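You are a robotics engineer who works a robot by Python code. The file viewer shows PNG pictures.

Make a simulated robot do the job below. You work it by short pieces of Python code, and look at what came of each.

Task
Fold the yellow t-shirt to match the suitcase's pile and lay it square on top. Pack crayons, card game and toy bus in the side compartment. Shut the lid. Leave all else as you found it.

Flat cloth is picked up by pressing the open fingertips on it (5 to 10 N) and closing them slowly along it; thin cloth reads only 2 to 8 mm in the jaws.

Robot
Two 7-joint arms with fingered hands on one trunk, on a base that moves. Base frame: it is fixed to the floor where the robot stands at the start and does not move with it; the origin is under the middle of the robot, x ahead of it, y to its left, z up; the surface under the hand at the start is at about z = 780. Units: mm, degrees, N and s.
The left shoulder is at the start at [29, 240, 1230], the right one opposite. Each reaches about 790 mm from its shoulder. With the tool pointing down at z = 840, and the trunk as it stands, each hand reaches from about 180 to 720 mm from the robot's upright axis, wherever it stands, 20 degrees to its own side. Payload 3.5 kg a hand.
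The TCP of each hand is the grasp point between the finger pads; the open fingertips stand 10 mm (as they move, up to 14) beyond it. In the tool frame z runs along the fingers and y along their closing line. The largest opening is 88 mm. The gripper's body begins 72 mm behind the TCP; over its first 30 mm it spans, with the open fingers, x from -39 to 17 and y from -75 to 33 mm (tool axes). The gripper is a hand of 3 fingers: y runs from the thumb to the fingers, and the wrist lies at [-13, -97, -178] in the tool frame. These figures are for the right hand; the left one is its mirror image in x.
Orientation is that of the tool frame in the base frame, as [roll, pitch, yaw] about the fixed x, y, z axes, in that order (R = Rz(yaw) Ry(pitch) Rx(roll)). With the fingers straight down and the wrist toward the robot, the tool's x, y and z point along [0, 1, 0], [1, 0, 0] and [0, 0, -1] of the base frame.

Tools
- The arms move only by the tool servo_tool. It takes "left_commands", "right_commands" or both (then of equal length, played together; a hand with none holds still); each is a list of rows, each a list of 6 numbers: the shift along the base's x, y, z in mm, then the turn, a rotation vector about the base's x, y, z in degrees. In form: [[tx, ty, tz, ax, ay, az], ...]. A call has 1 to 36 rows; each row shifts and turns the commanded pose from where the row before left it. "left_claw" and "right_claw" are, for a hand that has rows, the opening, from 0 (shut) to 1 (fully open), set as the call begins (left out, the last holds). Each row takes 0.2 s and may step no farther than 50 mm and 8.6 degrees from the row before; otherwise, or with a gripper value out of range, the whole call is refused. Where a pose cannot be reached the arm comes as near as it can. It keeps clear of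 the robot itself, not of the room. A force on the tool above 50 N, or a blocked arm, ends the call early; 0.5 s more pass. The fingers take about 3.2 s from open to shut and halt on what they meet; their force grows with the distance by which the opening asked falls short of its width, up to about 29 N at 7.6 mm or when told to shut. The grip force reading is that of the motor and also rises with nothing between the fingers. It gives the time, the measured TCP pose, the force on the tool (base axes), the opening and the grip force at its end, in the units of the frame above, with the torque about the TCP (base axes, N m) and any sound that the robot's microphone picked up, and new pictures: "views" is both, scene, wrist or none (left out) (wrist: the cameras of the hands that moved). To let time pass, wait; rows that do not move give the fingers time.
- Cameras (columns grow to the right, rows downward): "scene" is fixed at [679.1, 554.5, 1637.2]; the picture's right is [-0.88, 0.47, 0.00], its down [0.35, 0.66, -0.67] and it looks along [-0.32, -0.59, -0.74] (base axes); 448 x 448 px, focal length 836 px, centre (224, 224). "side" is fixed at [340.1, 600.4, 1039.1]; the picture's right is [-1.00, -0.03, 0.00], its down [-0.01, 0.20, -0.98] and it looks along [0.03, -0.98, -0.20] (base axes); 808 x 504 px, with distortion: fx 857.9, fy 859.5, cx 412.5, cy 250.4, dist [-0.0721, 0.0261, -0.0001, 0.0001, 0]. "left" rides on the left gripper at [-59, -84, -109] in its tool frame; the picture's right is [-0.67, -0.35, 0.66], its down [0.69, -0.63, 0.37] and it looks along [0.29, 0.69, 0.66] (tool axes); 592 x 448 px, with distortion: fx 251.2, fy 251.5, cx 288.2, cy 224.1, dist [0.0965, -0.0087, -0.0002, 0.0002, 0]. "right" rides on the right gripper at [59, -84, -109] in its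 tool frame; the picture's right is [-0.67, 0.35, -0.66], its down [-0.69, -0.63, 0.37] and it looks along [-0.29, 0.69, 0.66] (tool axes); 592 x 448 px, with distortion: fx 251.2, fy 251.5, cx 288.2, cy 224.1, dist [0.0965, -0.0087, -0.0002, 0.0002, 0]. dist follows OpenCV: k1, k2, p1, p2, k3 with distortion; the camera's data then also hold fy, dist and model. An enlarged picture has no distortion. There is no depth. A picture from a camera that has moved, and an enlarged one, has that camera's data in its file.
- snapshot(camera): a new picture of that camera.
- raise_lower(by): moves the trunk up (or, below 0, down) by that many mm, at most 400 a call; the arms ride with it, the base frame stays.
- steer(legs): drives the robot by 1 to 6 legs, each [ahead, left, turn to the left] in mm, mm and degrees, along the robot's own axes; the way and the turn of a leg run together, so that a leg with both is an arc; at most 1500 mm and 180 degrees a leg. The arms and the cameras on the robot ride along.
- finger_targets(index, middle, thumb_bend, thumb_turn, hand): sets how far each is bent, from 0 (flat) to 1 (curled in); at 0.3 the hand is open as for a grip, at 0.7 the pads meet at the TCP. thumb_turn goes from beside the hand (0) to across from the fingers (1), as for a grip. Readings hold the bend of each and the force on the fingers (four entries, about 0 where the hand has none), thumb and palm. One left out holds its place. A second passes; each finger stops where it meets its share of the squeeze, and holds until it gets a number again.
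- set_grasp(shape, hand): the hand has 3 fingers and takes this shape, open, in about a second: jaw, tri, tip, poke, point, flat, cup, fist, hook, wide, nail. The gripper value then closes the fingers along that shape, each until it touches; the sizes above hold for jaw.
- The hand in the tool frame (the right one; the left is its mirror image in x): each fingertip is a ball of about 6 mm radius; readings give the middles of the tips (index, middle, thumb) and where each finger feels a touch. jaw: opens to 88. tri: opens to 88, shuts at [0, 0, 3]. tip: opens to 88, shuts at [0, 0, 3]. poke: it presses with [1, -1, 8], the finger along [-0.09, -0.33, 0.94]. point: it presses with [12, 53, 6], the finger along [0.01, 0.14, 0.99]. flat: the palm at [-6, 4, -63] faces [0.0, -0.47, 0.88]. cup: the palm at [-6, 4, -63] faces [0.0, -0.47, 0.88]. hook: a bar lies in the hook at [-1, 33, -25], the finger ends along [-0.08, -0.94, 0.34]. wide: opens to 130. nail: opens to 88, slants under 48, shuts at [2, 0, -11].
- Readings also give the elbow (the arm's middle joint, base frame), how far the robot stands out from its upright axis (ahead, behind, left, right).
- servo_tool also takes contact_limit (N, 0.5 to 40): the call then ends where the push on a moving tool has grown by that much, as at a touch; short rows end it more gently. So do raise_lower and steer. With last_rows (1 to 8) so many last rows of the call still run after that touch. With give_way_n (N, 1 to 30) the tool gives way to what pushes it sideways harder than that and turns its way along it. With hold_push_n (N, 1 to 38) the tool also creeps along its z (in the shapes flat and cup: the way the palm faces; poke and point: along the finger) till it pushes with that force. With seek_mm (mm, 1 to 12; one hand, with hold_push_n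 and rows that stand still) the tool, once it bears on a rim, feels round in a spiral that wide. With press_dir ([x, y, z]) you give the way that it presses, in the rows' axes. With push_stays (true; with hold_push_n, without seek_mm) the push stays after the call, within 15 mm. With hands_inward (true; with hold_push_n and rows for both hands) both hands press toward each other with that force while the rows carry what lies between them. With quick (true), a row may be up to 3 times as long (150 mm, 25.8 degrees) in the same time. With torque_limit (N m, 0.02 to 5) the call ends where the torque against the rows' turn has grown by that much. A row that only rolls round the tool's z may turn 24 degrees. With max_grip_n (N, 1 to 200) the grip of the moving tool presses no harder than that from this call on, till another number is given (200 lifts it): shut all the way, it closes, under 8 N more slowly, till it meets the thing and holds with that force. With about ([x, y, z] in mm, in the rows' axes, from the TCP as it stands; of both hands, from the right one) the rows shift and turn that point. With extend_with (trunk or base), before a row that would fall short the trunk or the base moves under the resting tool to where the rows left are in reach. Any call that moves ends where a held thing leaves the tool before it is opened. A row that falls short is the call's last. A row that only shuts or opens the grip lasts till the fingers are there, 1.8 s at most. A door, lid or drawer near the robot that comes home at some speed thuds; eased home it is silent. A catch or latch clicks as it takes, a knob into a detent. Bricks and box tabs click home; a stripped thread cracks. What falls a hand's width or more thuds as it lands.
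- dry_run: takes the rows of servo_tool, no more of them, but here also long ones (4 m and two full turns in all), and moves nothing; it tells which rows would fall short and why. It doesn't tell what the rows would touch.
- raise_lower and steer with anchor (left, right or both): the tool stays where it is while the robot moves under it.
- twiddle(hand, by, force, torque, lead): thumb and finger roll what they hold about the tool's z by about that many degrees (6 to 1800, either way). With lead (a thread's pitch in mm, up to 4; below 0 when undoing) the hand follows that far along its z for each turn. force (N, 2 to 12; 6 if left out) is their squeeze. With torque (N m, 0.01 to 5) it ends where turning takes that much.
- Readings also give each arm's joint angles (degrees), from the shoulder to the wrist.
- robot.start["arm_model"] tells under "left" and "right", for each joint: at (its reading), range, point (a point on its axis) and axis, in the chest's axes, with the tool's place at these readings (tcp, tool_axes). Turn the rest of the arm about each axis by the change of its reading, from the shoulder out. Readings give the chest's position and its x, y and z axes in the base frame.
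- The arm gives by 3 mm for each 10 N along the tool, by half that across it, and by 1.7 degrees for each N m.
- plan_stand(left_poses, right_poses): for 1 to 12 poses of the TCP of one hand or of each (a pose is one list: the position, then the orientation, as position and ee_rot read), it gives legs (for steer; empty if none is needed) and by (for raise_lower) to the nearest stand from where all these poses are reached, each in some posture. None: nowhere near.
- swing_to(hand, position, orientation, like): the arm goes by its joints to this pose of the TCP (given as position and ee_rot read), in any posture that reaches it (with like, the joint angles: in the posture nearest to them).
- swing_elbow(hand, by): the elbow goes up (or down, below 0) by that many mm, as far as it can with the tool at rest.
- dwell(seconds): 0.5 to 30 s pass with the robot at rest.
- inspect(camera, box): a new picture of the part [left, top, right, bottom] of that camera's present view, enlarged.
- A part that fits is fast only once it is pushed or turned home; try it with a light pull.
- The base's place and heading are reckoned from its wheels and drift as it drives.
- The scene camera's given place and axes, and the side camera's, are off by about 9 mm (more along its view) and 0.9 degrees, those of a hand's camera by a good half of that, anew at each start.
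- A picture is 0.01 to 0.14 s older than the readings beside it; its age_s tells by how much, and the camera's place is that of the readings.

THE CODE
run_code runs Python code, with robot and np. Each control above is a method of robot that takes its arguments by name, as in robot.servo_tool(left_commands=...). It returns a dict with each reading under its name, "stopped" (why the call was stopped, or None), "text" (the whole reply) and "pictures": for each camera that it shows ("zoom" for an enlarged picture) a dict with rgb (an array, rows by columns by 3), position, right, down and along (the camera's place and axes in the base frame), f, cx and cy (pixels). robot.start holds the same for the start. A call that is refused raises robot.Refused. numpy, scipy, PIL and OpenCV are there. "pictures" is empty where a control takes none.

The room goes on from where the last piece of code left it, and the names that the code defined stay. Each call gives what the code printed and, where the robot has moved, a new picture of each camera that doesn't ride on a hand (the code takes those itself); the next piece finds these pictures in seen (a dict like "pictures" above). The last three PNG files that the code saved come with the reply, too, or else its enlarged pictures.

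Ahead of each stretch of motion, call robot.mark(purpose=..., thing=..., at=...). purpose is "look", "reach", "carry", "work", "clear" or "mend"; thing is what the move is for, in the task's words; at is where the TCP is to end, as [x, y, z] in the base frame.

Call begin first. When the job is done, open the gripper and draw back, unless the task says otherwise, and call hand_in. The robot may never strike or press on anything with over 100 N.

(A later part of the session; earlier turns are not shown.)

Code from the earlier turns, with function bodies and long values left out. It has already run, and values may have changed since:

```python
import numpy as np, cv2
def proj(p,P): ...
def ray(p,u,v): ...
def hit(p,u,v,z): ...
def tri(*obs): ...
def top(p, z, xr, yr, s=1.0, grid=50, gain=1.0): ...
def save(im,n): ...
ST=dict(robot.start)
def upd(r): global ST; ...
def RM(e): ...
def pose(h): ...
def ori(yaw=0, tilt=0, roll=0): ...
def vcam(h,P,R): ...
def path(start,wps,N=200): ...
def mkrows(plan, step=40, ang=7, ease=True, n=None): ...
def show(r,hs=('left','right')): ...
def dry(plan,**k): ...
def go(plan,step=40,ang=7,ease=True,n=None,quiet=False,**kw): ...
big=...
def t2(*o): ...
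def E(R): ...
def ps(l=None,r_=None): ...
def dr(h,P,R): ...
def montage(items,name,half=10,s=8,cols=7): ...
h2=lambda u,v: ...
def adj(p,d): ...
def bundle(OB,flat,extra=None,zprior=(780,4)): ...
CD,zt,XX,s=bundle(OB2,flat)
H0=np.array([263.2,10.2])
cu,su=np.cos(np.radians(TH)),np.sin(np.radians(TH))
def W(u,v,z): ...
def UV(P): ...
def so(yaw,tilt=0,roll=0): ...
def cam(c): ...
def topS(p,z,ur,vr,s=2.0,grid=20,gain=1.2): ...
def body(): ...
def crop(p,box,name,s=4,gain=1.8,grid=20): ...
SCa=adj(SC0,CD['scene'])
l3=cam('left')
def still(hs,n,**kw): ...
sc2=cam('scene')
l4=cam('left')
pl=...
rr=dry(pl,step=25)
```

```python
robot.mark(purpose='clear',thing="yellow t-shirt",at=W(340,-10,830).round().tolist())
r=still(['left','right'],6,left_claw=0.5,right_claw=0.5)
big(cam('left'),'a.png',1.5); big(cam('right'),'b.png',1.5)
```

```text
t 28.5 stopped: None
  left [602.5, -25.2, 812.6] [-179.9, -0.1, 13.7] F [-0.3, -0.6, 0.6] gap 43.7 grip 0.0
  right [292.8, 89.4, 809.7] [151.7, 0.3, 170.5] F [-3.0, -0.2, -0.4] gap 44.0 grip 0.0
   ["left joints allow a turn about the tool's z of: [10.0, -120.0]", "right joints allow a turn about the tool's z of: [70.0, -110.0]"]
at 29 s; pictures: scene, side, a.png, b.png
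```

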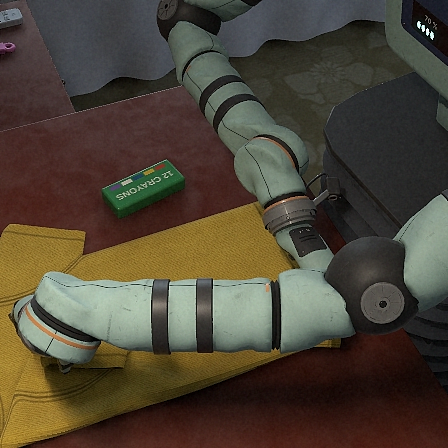

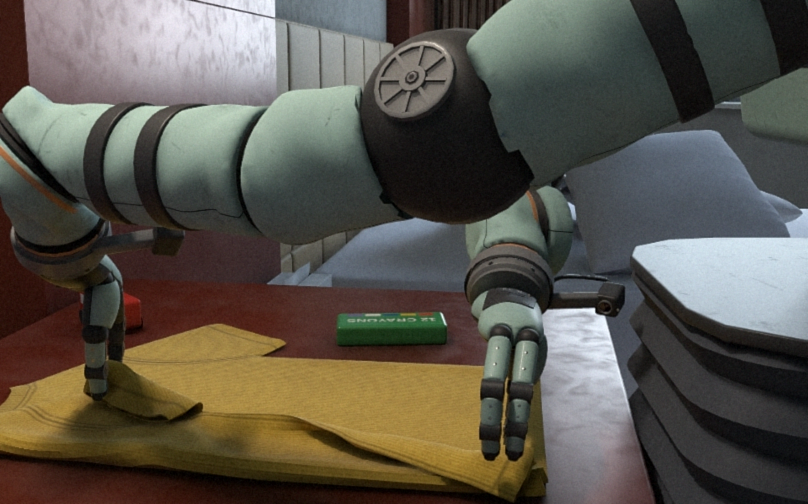

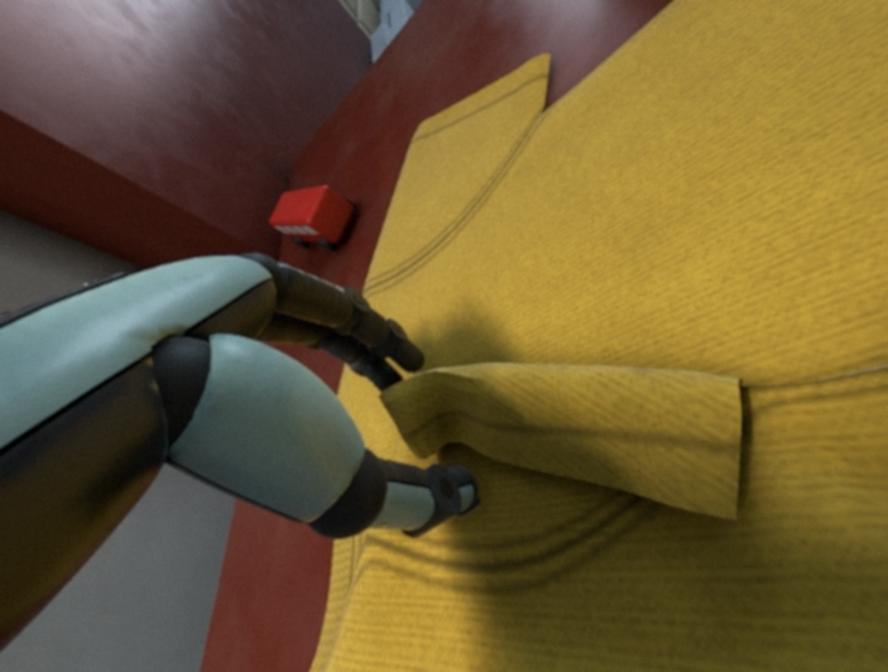

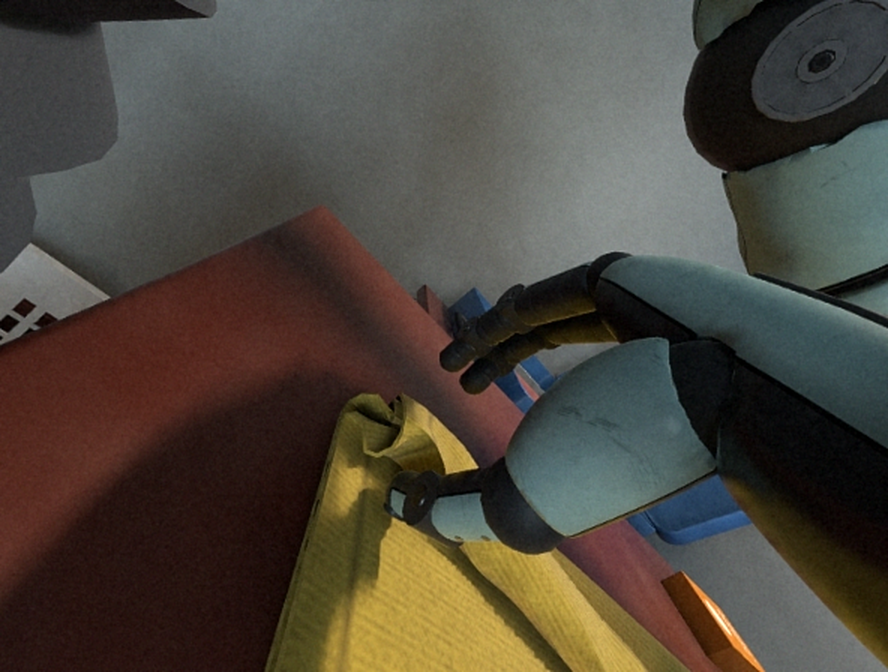

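```python
def zoom(c,box): 
    return adj(robot.inspect(camera=c,box=list(box))['pictures']['zoom'],CD[c])
za=zoom('side',(380,380,580,504)); zb=zoom('right',(200,230,360,350)); zc=zoom('side',(40,330,240,455))
def tips(h):
    P,R=pose(h); return [np.r_[UV(P+R.apply(t)),round((P+R.apply(t))[2],1)].tolist() for t in ST[h+'_fingertips']]
print(tips('left'),tips('right'))
r6=cam('right'); sd6=cam('side')
X,res=tri((r6,400/1.5,396/1.5),(sd6,512,501)); print(UV(X),X,res)
```

```text
[[346.5, -24.5, 809.4], [359.6, -19.8, 809.4], [331.5, 29.8, 808.8]] [[17.1, 108.2, 820.7], [31.1, 107.4, 820.2], [19.4, 57.2, 794.3]]
[ 19.6 112.2] [295.3 119.5 792.3] [4.3, 4.3]
at 29 s; pictures: 107_zoom.png, 108_zoom.png, 109_zoom.png
```

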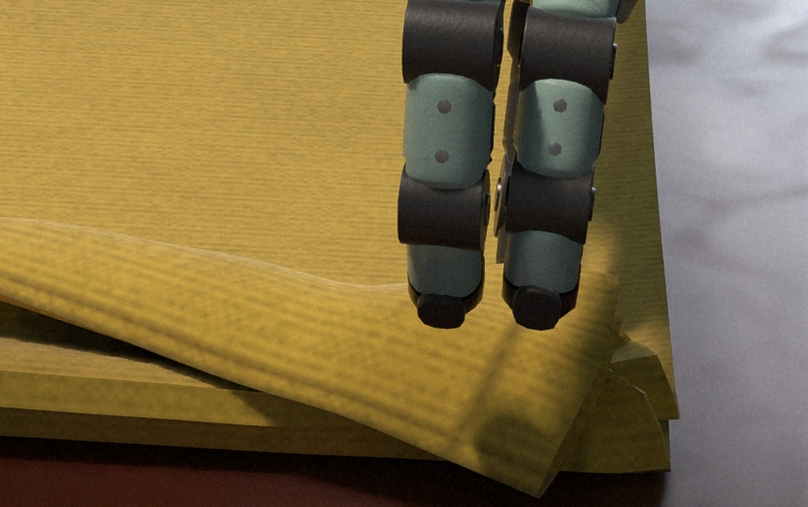

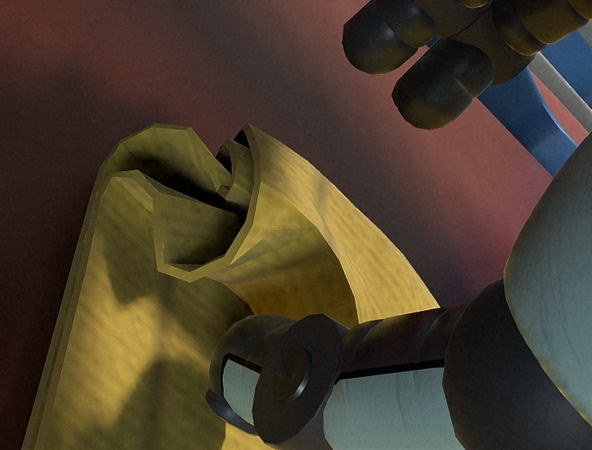

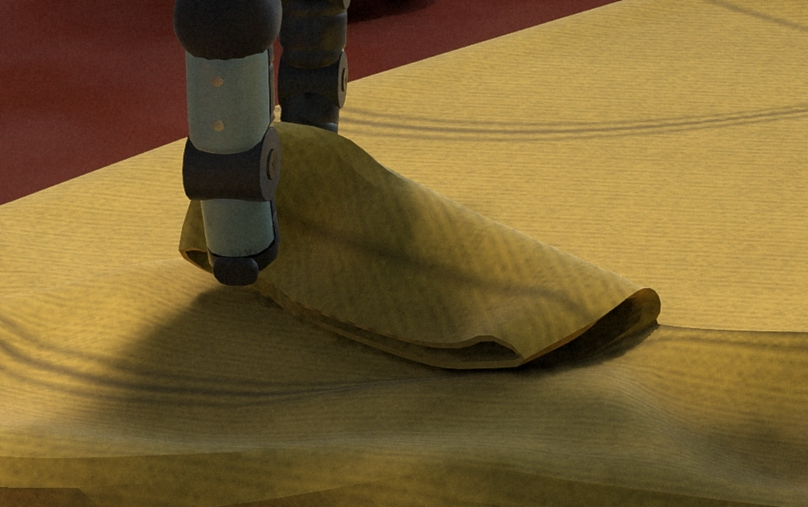

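```python
pl={'left':[(W(336,-12,808),so(-66)),(W(326,-42,807),so(-62)),(W(312,-78,807),so(-60)),(W(300,-92,840),so(-60))],
    'right':[(W(22,88,811),so(87,2)),(W(22,50,809),so(87,0)),(W(24,0,807),so(87,0)),(W(36,-30,840),so(85,0))]}
rr=dry(pl,step=16)
if 'every row' in rr['text']:
    robot.mark(purpose='work',thing="yellow t-shirt, smooth the left flap",at=W(300,-92,840).round().tolist())
    r=go(pl,step=16); body()
    l5=cam('left'); r5=cam('right'); sc3=cam('scene')
    big(l5,'a.png',1.5); big(r5,'b.png',1.5)
```

```text
every row is in reach
left fingertips at the last pose, as now bent (base frame): [[557.0, -143.0, 837.0], [569.0, -137.0, 837.0], [539.0, -89.0, 836.0]]
right fingertips at the last pose, as now bent (base frame): [[296.0, 5.0, 838.0], [310.0, 3.0, 837.0], [290.0, -52.0, 839.0]]
t 32.1 stopped: None
  left [550.2, -115.3, 839.8] [179.7, -0.1, 23.0] F [1.4, -0.3, 0.0] gap 43.7 grip 0.2
  right [295.0, -23.5, 840.2] [179.8, -0.3, 168.4] F [0.6, 0.3, -1.4] gap 44.0 grip 0.1
   ["left joints allow a turn about the tool's z of: [30.0, -70.0]", "right joints allow a turn about the tool's z of: [100.0, -100.0]"]
chest [11.9, -1.0, 1160.1] [[0.992, 0.0, -0.13], [0.0, 1.0, 0.001], [0.13, -0.001, 0.992]] elb [308.0, 173.0, 994.0] [291.0, -407.0, 1051.0] travel [-236.0, 218.0] out [590.0, 230.0, 310.0, 470.0] base [4.1, -0.2, -0.2]
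 q [61.7, 0.3, -32.5, 58.3, 67.4, -77.2, -1.9] [60.2, 49.5, -78.4, 133.1, 61.8, -60.2, 38.8]
at 32 s; pictures: scene, side, a.png, b.png
```

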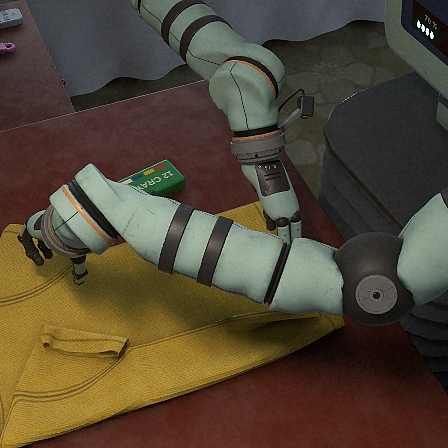

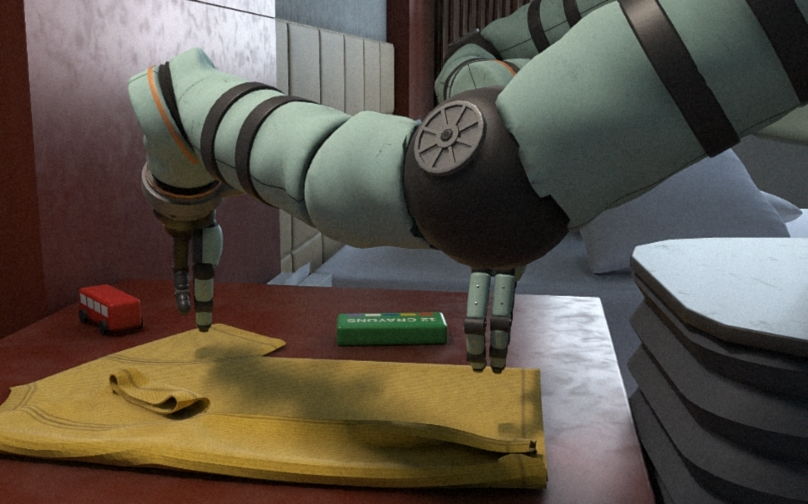

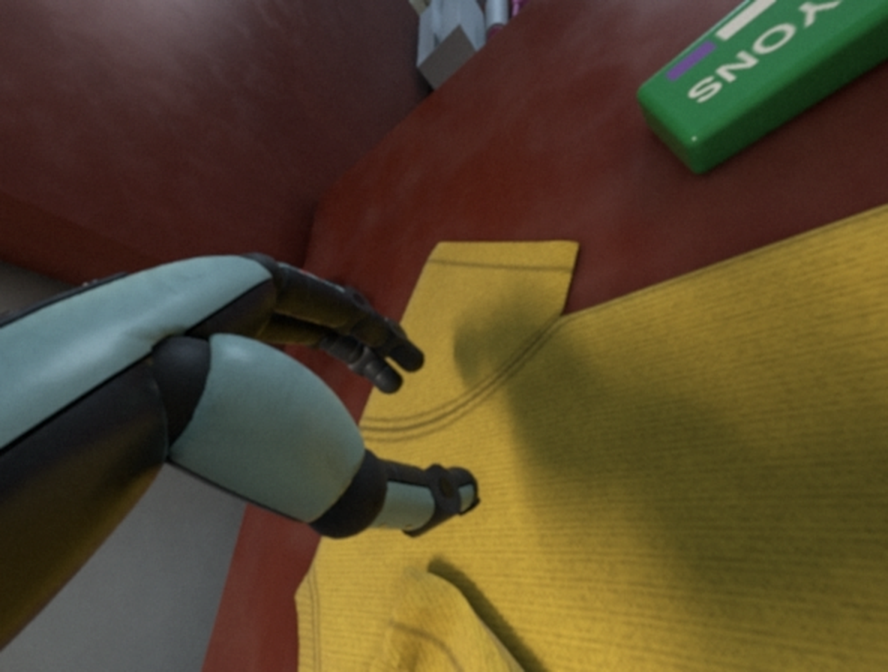

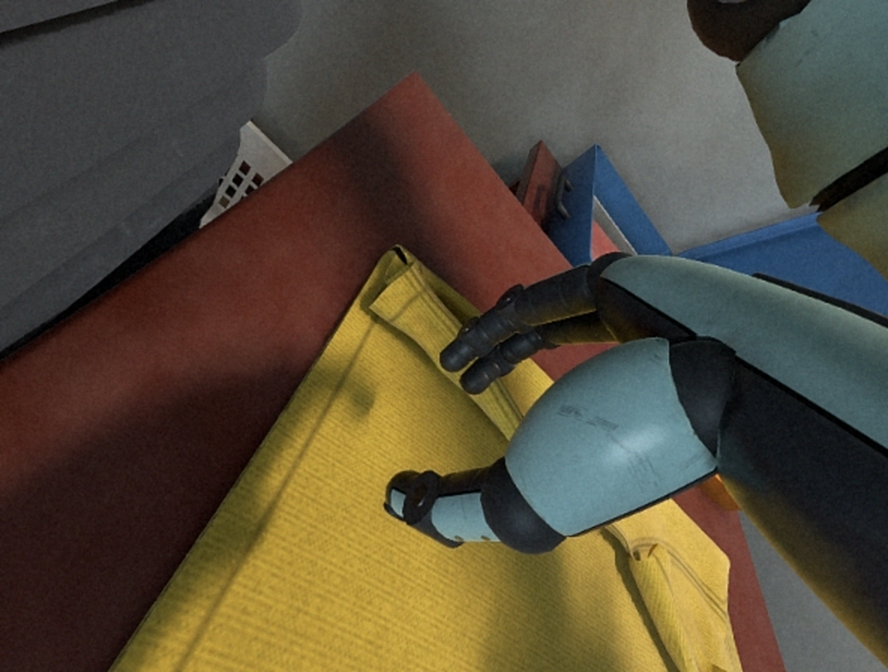

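```python
za=zoom('side',(80,330,260,440)); zb=zoom('side',(360,380,560,504)); zc=zoom('scene',(0,290,160,448))
save(np.hstack([topS(sc3,797,(-40,480),(-200,200),1.5,50),topS(r5,797,(-40,480),(-200,200),1.5,50)]),'c.png')
big(za,'a.png',1,1.3); big(zb,'b.png',1,1.3)
```

```text
at 32 s; pictures: c.png, a.png, b.png
```

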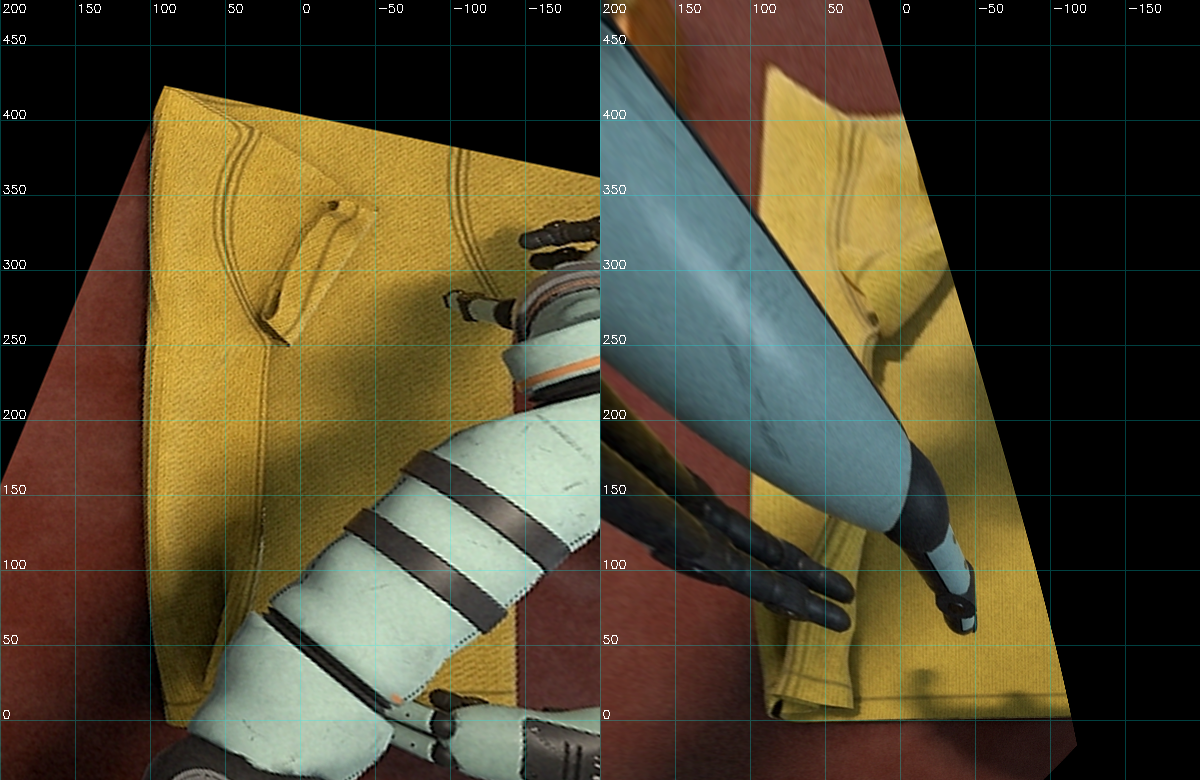

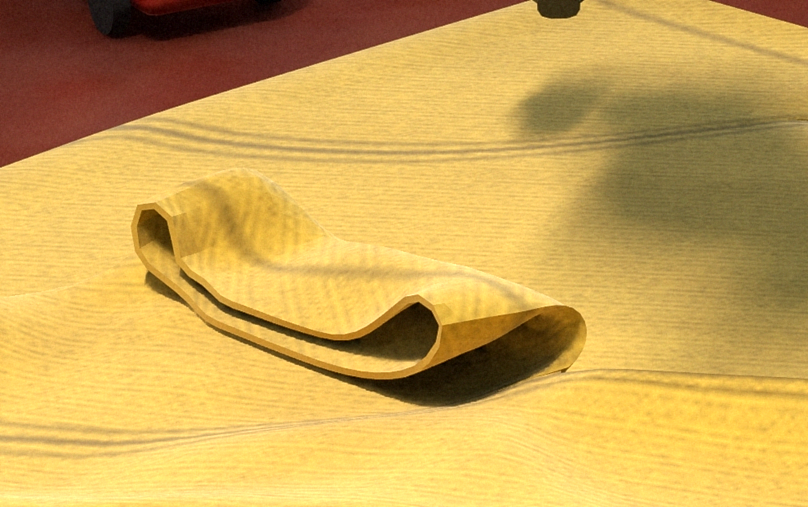

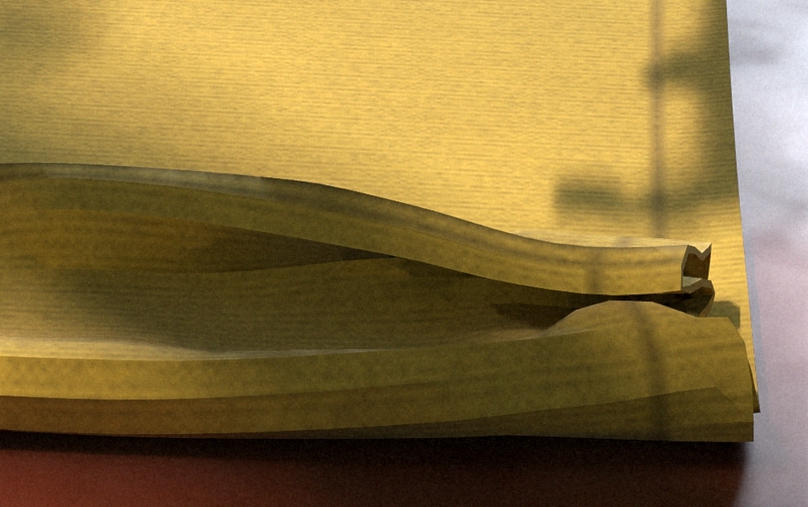

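```python
zc=zoom('scene',(30,300,140,410)); big(zc,'a.png',2,1.4)
zd=zoom('right',(220,140,380,300)); big(zd,'b.png',1.5,1.4)
def atv(p,u,v,vv):
    d=ray(p,u,v); n=np.array([-su,cu,0]); t=(vv-(p['position']-np.r_[H0,0])@n)/(d@n); X=p['position']+t*d
    return np.r_[UV(X),round(X[2],1)].tolist()
for nm,q,vv in [('low corner',(438,345),24),('low corner under',(420,372),24),('shadow',(440,403),24),('mid',(300,358),8),('up corner',(138,250),-18),('seam',(300,428),42),('bend',(585,340),5)]: print(nm,atv(za,*q,vv))
for nm,q,vv in [('edge u10',(680,290),78),('edge u50',(450,272),68),('edge u90',(250,222),55),('flap top u50',(450,345),85),('flap top u90',(250,355),88),('fold bottom',(450,435),92)]: print(nm,atv(zb,*q,vv))
```

```text
low corner [270.9, 24.0, 801.8]
low corner under [274.5, 24.0, 796.7]
shadow [271.2, 24.0, 791.3]
mid [304.2, 8.0, 791.1]
up corner [347.9, -18.0, 799.4]
seam [287.9, 42.0, 793.2]
bend [252.3, 5.0, 796.4]
edge u10 [6.7, 78.0, 808.1]
edge u50 [44.4, 68.0, 804.2]
edge u90 [79.6, 55.0, 805.2]
flap top u50 [43.0, 85.0, 799.3]
flap top u90 [75.0, 88.0, 796.7]
fold bottom [42.3, 92.0, 787.3]
at 32 s; pictures: a.png, b.png
```

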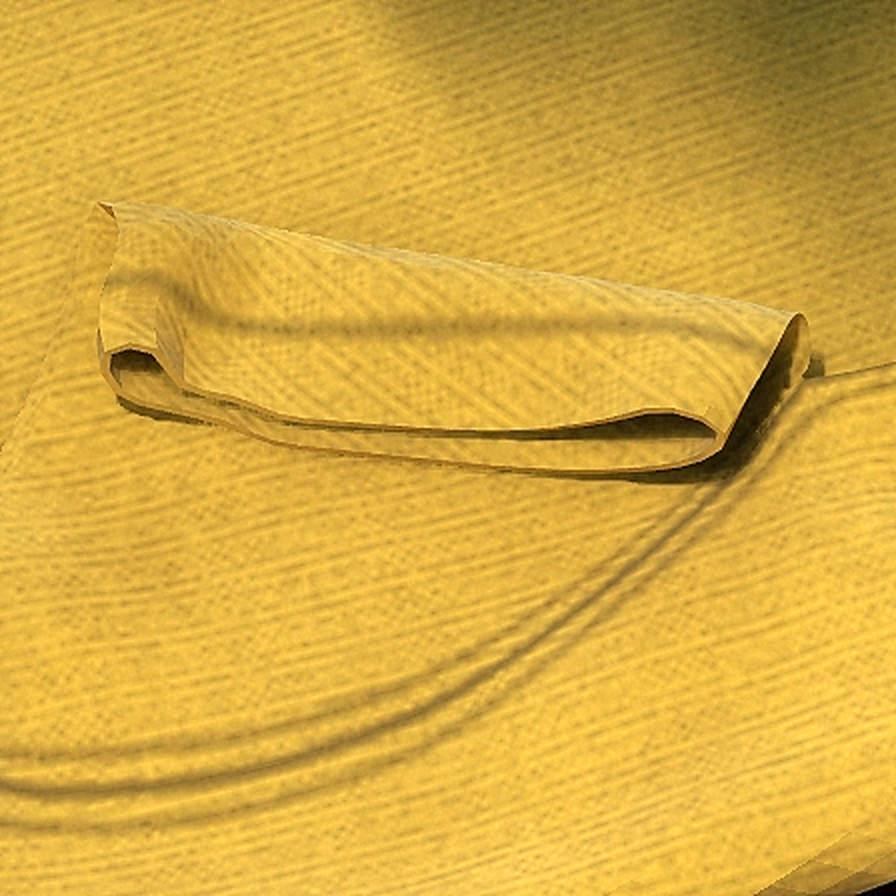

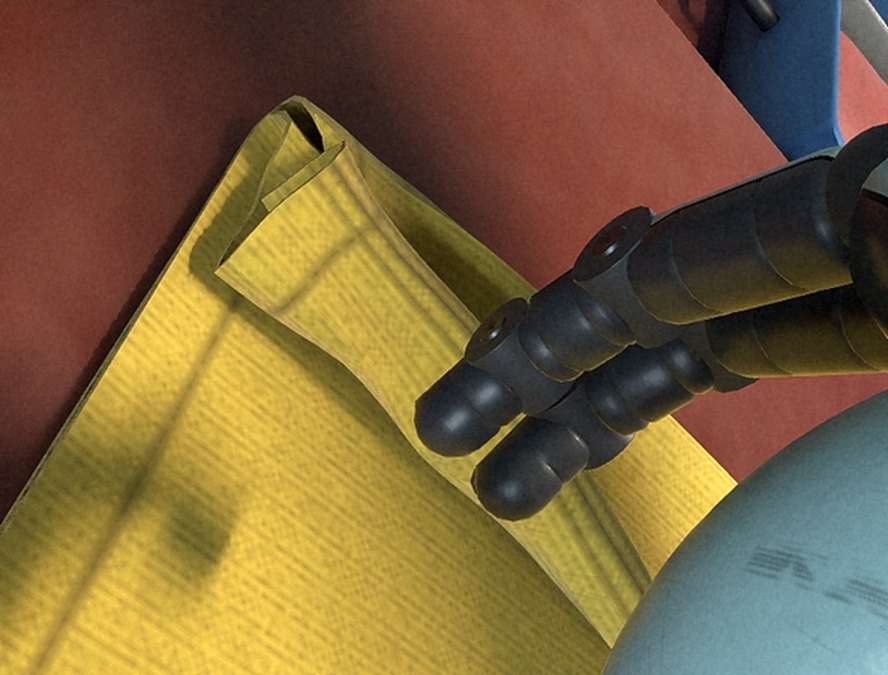

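```python
def tcpL(tu,tv,yaw,half,z): return W(tu+half*np.cos(np.radians(yaw)),tv+half*np.sin(np.radians(yaw)),z)
pl1={'left':[(tcpL(328,22,-68,46,832),so(-68)),(tcpL(330,26,-68,46,803),so(-68))],
    'right':[(W(44,38,834),so(88)),(W(45,42,807),so(88))]}
rr=dry(pl1,step=22)
if 'every row' in rr['text']:
    robot.mark(purpose='mend',thing="yellow t-shirt, unroll the curled cuff and hem edge",at=tcpL(276,-60,-68,46,799).round().tolist())
    r=go(pl1,step=20,left_claw=0.9,right_claw=0.8); print(tips('left'),tips('right'))
    pl2={'left':[(tcpL(320,10,-68,46,800),so(-68)),(tcpL(298,-25,-68,46,798),so(-68)),(tcpL(274,-62,-68,46,798),so(-68))],
        'right':[(W(44,24,801),so(88)),(W(40,-8,799),so(88)),(W(34,-42,798),so(88))]}
    rr=dry(pl2,step=14)
    if 'every row' in rr['text']:
        r=go(pl2,step=14); print(tips('left'),tips('right'))
        big(cam('right'),'b.png',1.5)
```

```text
every row is in reach
left fingertips at the last pose, as now bent (base frame): [[609.0, -74.0, 800.0], [623.0, -70.0, 800.0], [598.0, -17.0, 800.0]]
right fingertips at the last pose, as now bent (base frame): [[312.0, 75.0, 804.0], [326.0, 73.0, 804.0], [309.0, 18.0, 805.0]]
t 34.1 stopped: None
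  left [607.1, -45.4, 802.7] [-179.9, 0.2, 15.8] F [1.0, 0.7, 3.7] gap 79.9 grip 0.0
  right [312.8, 46.7, 806.7] [-179.7, -0.1, 171.4] F [-0.2, -0.3, 0.3] gap 69.4 grip 0.0
   ["left joints allow a turn about the tool's z of: [0.0, -110.0]", "right joints allow a turn about the tool's z of: [100.0, -90.0]"]
[[360.3, -59.8, 798.3], [374.5, -54.0, 798.7], [330.4, 26.6, 799.7]] [[42.2, 82.9, 803.6], [55.6, 82.2, 803.9], [43.7, 0.2, 804.6]]
every row is in reach
left fingertips at the last pose, as now bent (base frame): [[547.0, -171.0, 794.0], [562.0, -167.0, 795.0], [528.0, -82.0, 795.0]]
right fingertips at the last pose, as now bent (base frame): [[293.0, 6.0, 796.0], [307.0, 4.0, 796.0], [286.0, -77.0, 797.0]]
t 36.5 stopped: None
  left [539.9, -126.7, 798.3] [179.9, -0.1, 15.8] F [1.5, 0.7, 1.3] gap 79.9 grip 0.2
  right [293.0, -36.0, 798.9] [179.8, 0.0, 171.8] F [-0.5, 2.5, -1.2] gap 69.4 grip 0.0
   ["left joints allow a turn about the tool's z of: [20.0, -80.0]", "right joints allow a turn about the tool's z of: [120.0, -100.0]"]
[[302.7, -148.2, 794.1], [316.9, -142.4, 794.5], [272.8, -61.8, 795.1]] [[31.6, -1.5, 796.1], [44.9, -2.1, 796.4], [33.6, -84.2, 796.5]]
at 37 s; pictures: scene, side, b.png
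```

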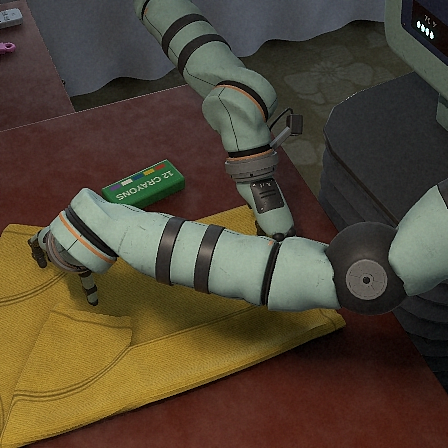

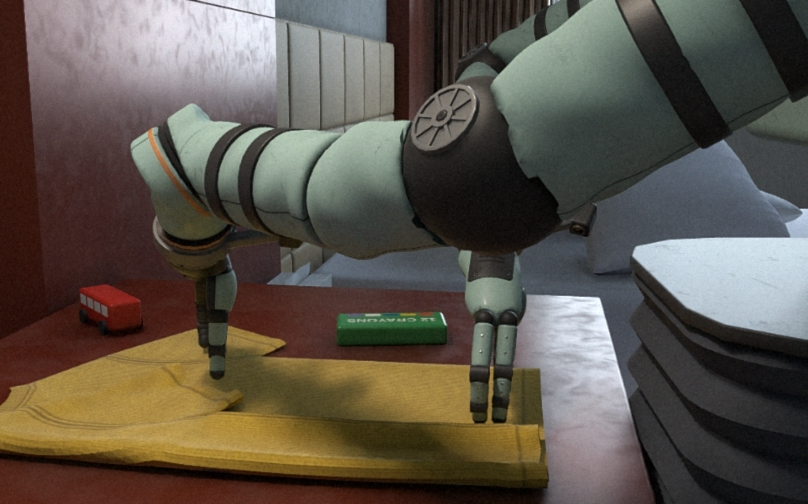

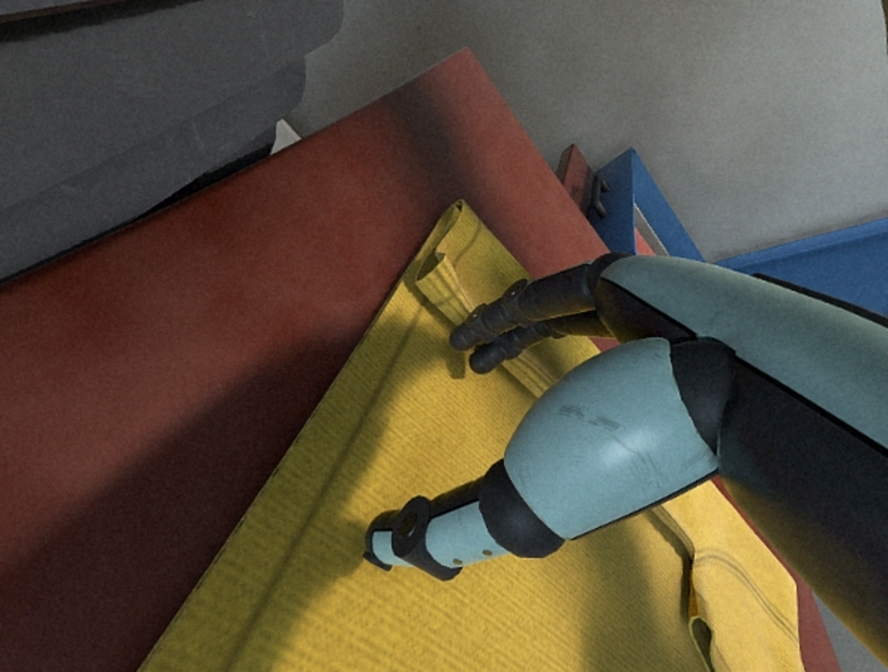

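```python
pl={'left':[(W(270,-80,860),so(-68)),(W(200,-50,885),so(-72)),(W(80,-80,880),so(-80)),(W(22,-122,850),so(-84))],
    'right':[(W(45,-70,860),so(84)),(W(120,-215,890),so(72)),(W(260,-235,885),so(62)),(W(335,-210,860),so(57))]}
rr=dry(pl)
if 'every row' in rr['text']:
    robot.mark(purpose='reach',thing="yellow t-shirt, right cuff and hem corner",at=W(338,-210,792).round().tolist())
    r=go(pl,left_claw=0.4,right_claw=0.4); body()
    l7=cam('left'); r7=cam('right'); sc4=cam('scene')
    save(np.hstack([topS(sc4,787,(-40,480),(-270,150),1.4,50),topS(r7,787,(-40,480),(-270,150),1.4,50)]),'c.png')
    save(np.hstack([topS(l7,785,(-40,140),(-220,-40),3,20),topS(r7,788,(220,400),(-290,-110),3,20)]),'a.png')
```

```text
every row is in reach
left fingertips at the last pose, as now bent (base frame): [[266.0, -158.0, 846.0], [281.0, -158.0, 847.0], [272.0, -67.0, 847.0]]
right fingertips at the last pose, as now bent (base frame): [[594.0, -200.0, 857.0], [605.0, -209.0, 857.0], [545.0, -267.0, 858.0]]
t 40.4 stopped: None
  left [271.5, -112.8, 849.5] [-179.8, 0.1, -0.7] F [1.0, -0.5, 1.7] gap 35.4 grip 0.1
  right [572.2, -234.9, 860.1] [-180.0, -0.1, 140.7] F [-0.3, 0.3, -0.8] gap 35.4 grip 0.0
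   ["left joints allow a turn about the tool's z of: [260.0, -60.0]", "right joints allow a turn about the tool's z of: [10.0, -70.0]"]
chest [11.6, -1.3, 1160.3] [[0.992, 0.0, -0.129], [-0.0, 1.0, 0.001], [0.129, -0.001, 0.992]] elb [260.0, 253.0, 931.0] [279.0, -450.0, 1131.0] travel [-236.0, 218.0] out [620.0, 230.0, 320.0, 520.0] base [4.1, -0.2, -0.2]
 q [45.8, 13.3, -60.4, 115.9, 72.4, -92.4, 26.3] [69.9, 64.3, -75.9, 84.4, 113.0, -42.9, -13.7]
at 40 s; pictures: scene, side, c.png, a.png
```

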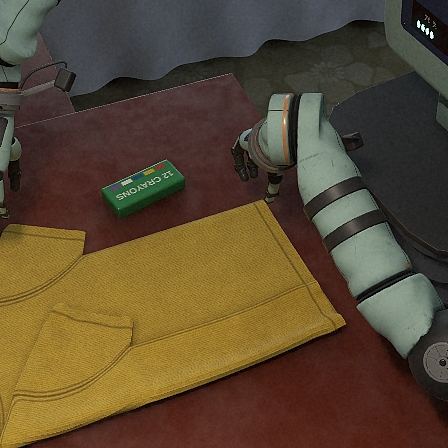

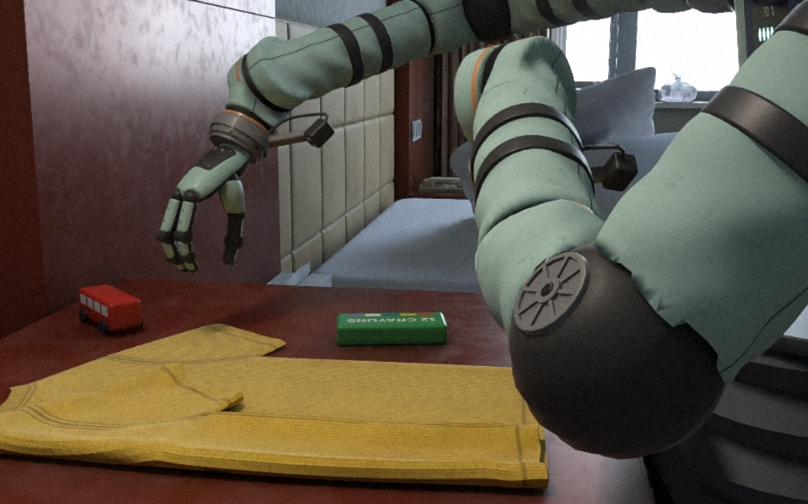

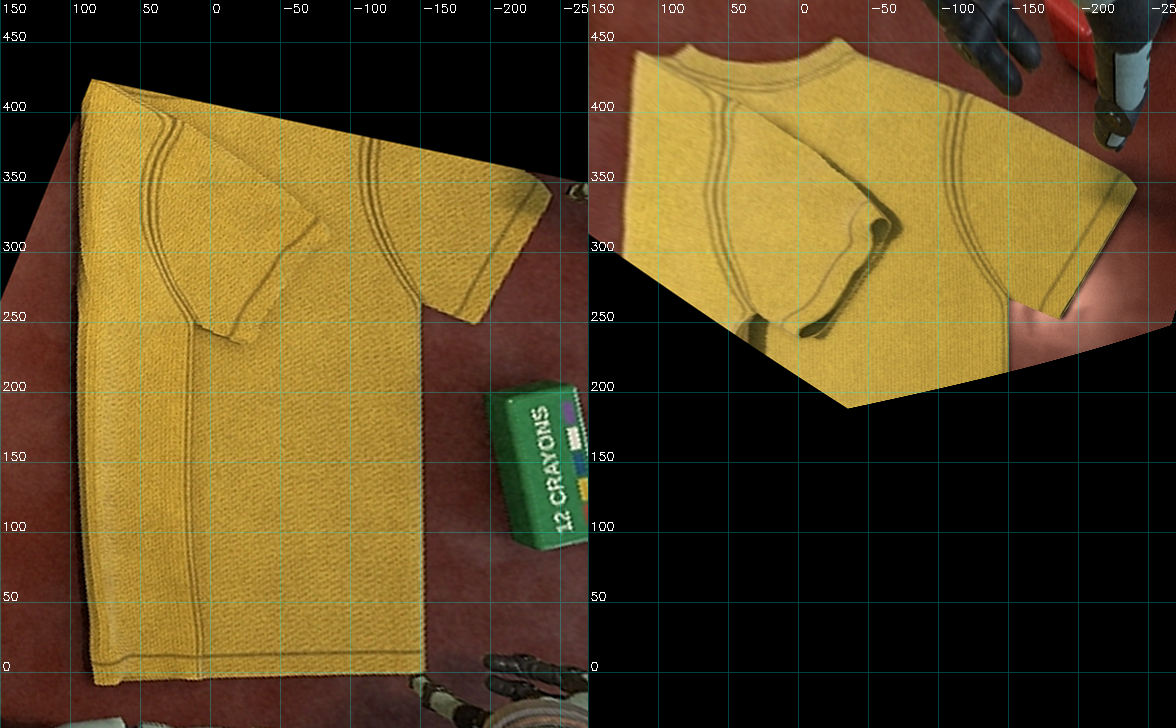

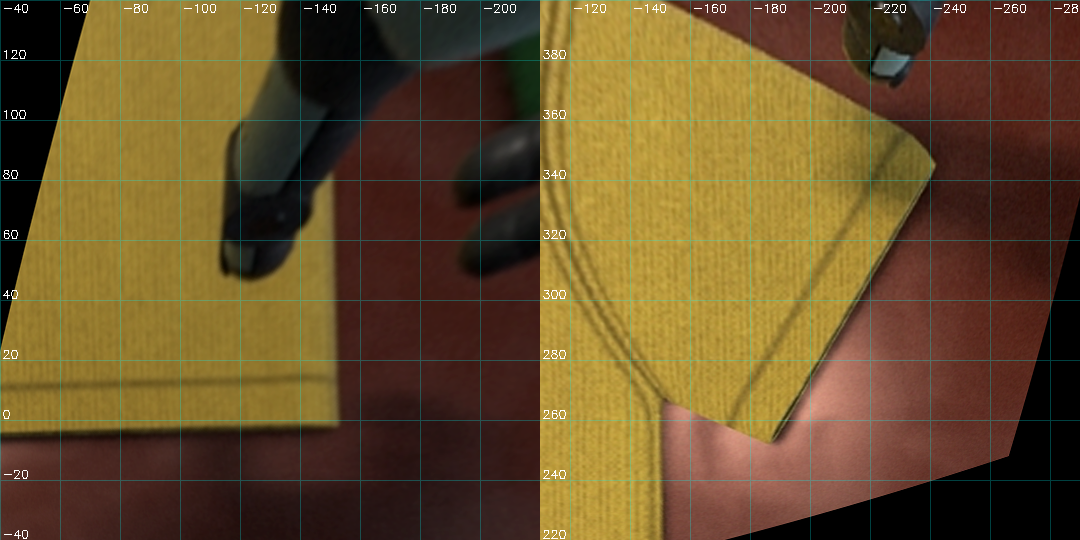

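```python
pl={'left':[(W(19,-126,815),so(-87)),(W(18,-126,793),so(-88))],'right':[(W(340,-206,818),so(59)),(W(340,-206,793),so(59))]}
rr=dry(pl,step=20)
if 'every row' in rr['text']:
    r=go(pl,step=20); body()
    r=still(['left','right'],7,hold_push_n=7)
    if min(r['left_ft_force'][2],r['right_ft_force'][2])<4.5: r=still(['left','right'],5,hold_push_n=7)
    robot.mark(purpose='work',thing="yellow t-shirt, fold the right side in",at=W(345,20,812).round().tolist())
    r=still(['left','right'],9,hold_push_n=7,left_claw=0,right_claw=0)
    print(tips('left'),tips('right'))
    l7=cam('left'); r7=cam('right'); sc4=cam('scene')
    big(l7,'a.png',1.5); big(r7,'b.png',1.5)
    save(np.hstack([topS(sc4,787,(-40,480),(-270,150),1.4,50),topS(r7,787,(-40,480),(-270,150),1.4,50)]),'c.png')
```

```text
every row is in reach
left fingertips at the last pose, as now bent (base frame): [[260.0, -141.0, 790.0], [274.0, -142.0, 790.0], [269.0, -92.0, 790.0]]
right fingertips at the last pose, as now bent (base frame): [[588.0, -212.0, 790.0], [599.0, -220.0, 790.0], [563.0, -252.0, 791.0]]
t 41.8 stopped: None
  left [267.2, -117.4, 792.9] [-179.8, -0.1, -4.5] F [0.0, -1.2, 0.7] gap 35.4 grip 0.0
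  right [577.6, -233.2, 791.8] [179.9, 0.0, 142.2] F [-0.4, 0.3, 1.0] gap 35.4 grip 0.1
   ["left joints allow a turn about the tool's z of: [140.0, -70.0]", "right joints allow a turn about the tool's z of: [10.0, -50.0]"]
chest [11.6, -1.3, 1160.3] [[0.992, 0.0, -0.129], [0.0, 1.0, 0.001], [0.129, -0.001, 0.992]] elb [238.0, 256.0, 915.0] [286.0, -430.0, 1084.0] travel [-236.0, 218.0] out [620.0, 230.0, 320.0, 500.0] base [4.1, -0.2, -0.2]
 q [41.3, 12.8, -63.9, 108.5, 67.3, -83.0, 13.2] [62.9, 56.3, -73.4, 74.1, 113.5, -40.2, -24.8]
t 43.7 stopped: None
  left [266.7, -117.1, 790.9] [-179.9, -0.2, -4.5] F [1.3, -0.3, 9.0] gap 35.4 grip 0.0
  right [577.9, -232.3, 791.2] [179.9, 0.2, 142.2] F [-1.0, 0.2, 5.9] gap 35.1 grip 0.1
   ["left joints allow a turn about the tool's z of: [140.0, -70.0]", "right joints allow a turn about the tool's z of: [10.0, -50.0]"]
t 47.4 stopped: None
  left [266.7, -117.0, 791.4] [-179.9, -0.1, -4.5] F [1.1, -0.7, 6.8] gap 0.0 grip 29.0
  right [577.5, -232.4, 791.5] [179.9, 0.2, 142.2] F [0.4, 0.5, 6.7] gap 0.0 grip 29.2
   ["left joints allow a turn about the tool's z of: [140.0, -70.0]", "right joints allow a turn about the tool's z of: [10.0, -50.0]"]
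[[12.4, -127.9, 787.2], [28.0, -126.9, 788.2], [17.0, -117.5, 787.9]] [[336.0, -201.2, 788.6], [348.4, -210.5, 789.0], [335.1, -213.5, 789.2]]
at 47 s; pictures: scene, side, a.png, b.png, c.png
```

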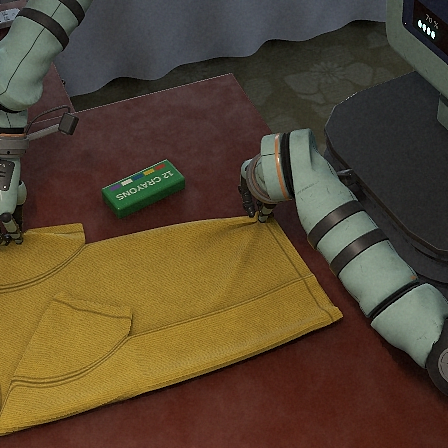

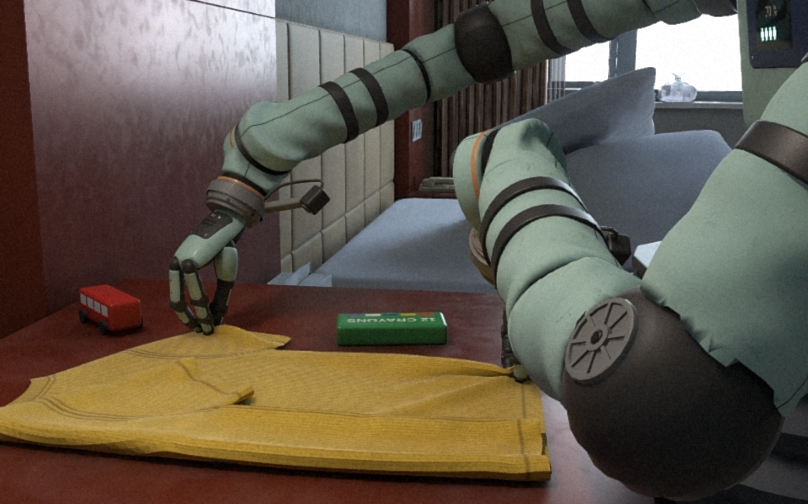

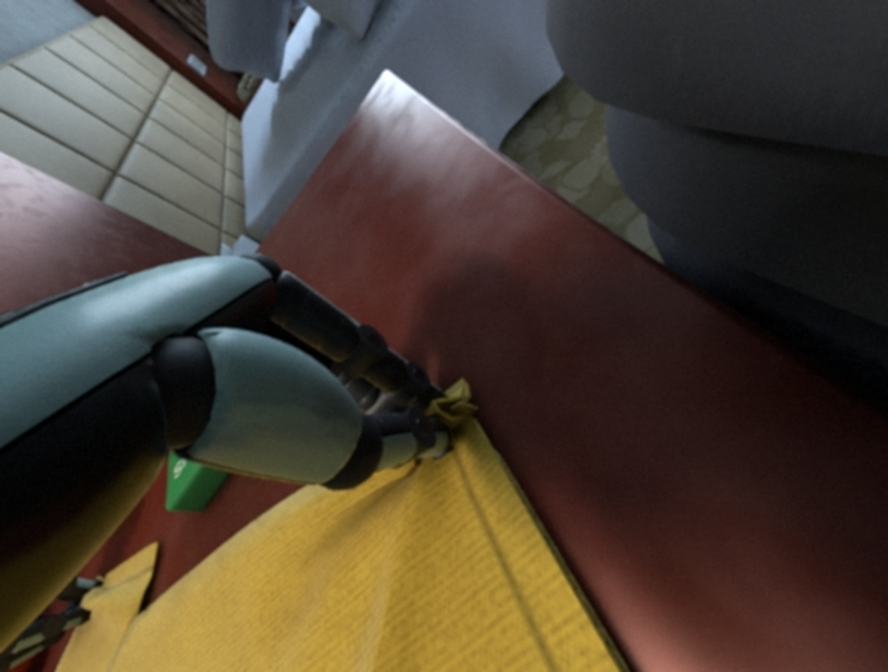

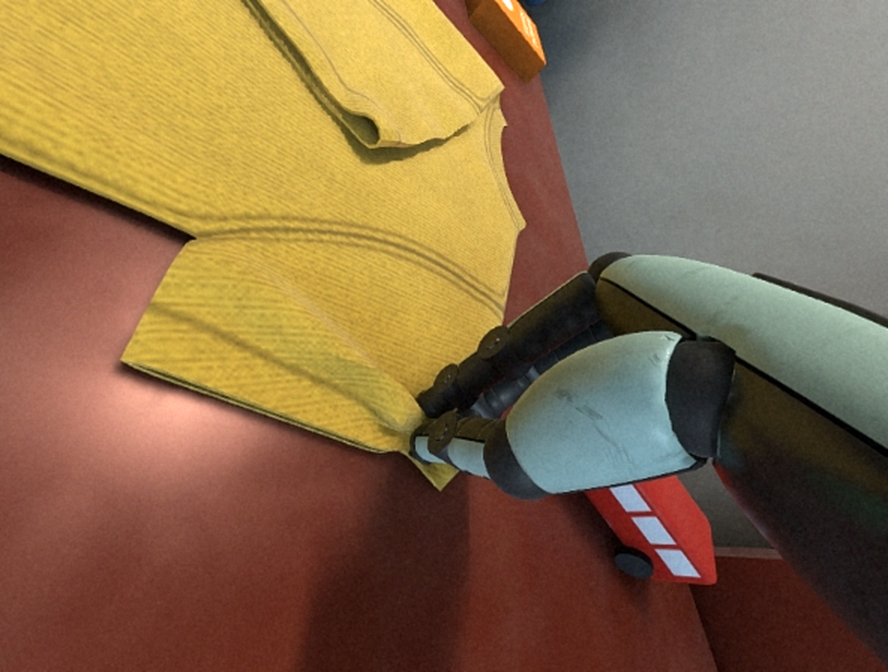

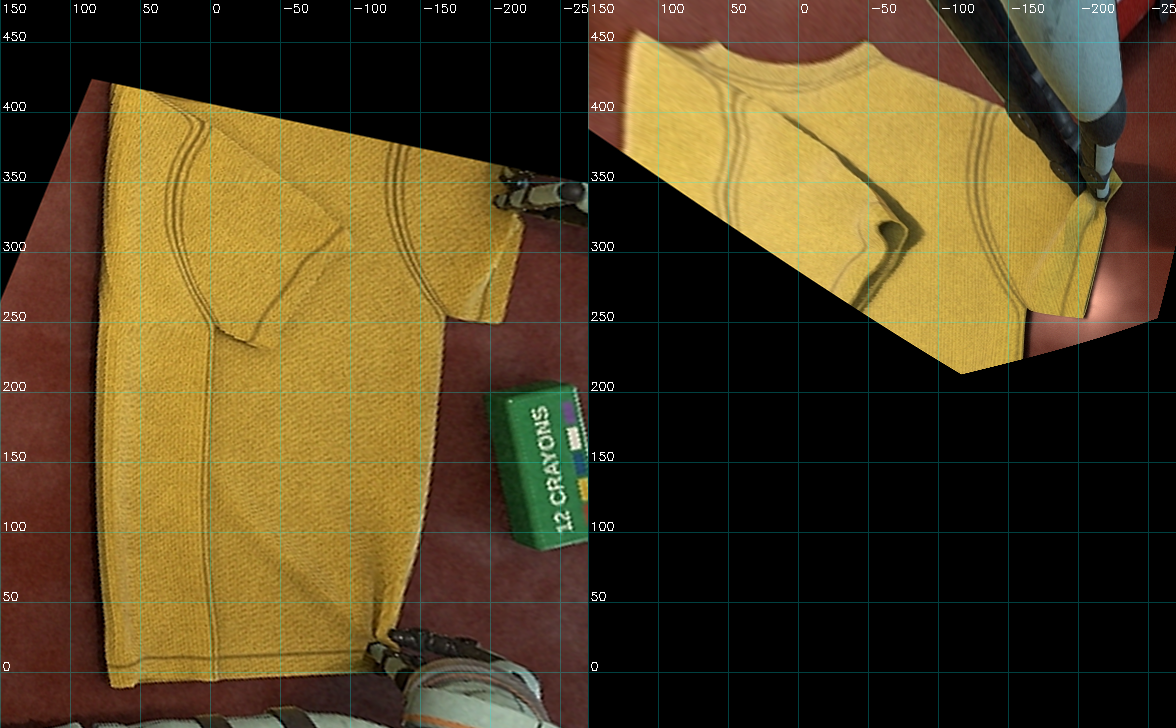

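```python
pl={'right':[(W(341,-186,838),so(60)),(W(342,-140,888),so(63)),(W(343,-85,905),so(66))],
    'left':[(W(19,-118,812),so(-88,3)),(W(19,-100,832),so(-88,8)),(W(19,-80,842),so(-88,12))]}
rr=dry(pl,step=28)
if 'every row' in rr['text']:
    r=go(pl,step=28); body()
    big(cam('left'),'a.png',1.5); big(cam('right'),'b.png',1.5)
```

```text
every row is in reach
left fingertips at the last pose, as now bent (base frame): [[267.0, -74.0, 836.0], [283.0, -74.0, 837.0], [274.0, -64.0, 835.0]]
right fingertips at the last pose, as now bent (base frame): [[590.0, -110.0, 899.0], [604.0, -118.0, 899.0], [589.0, -122.0, 899.0]]
t 49.6 stopped: None
  right [594.4, -113.1, 902.5] [-179.9, 0.1, 149.5] F [0.7, 0.7, -1.0] gap 0.0 grip 28.8
  left [273.3, -71.4, 840.4] [168.0, 0.2, -4.4] F [1.0, -1.8, 0.4] gap 0.0 grip 28.9
   ["left joints allow a turn about the tool's z of: [250.0, -80.0]", "right joints allow a turn about the tool's z of: [160.0, -50.0]"]
chest [11.8, -0.8, 1159.9] [[0.992, 0.0, -0.13], [0.0, 1.0, 0.001], [0.13, -0.001, 0.992]] elb [223.0, 327.0, 919.1] [334.0, -379.0, 1138.0] travel [-236.0, 218.0] out [630.0, 230.0, 390.0, 450.0] base [4.1, -0.2, -0.2]
 q [36.3, 25.5, -56.1, 121.8, 74.2, -73.8, 4.3] [79.9, 49.7, -76.0, 78.2, 112.8, -51.2, -7.4]
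at 50 s; pictures: scene, side, a.png, b.png
```

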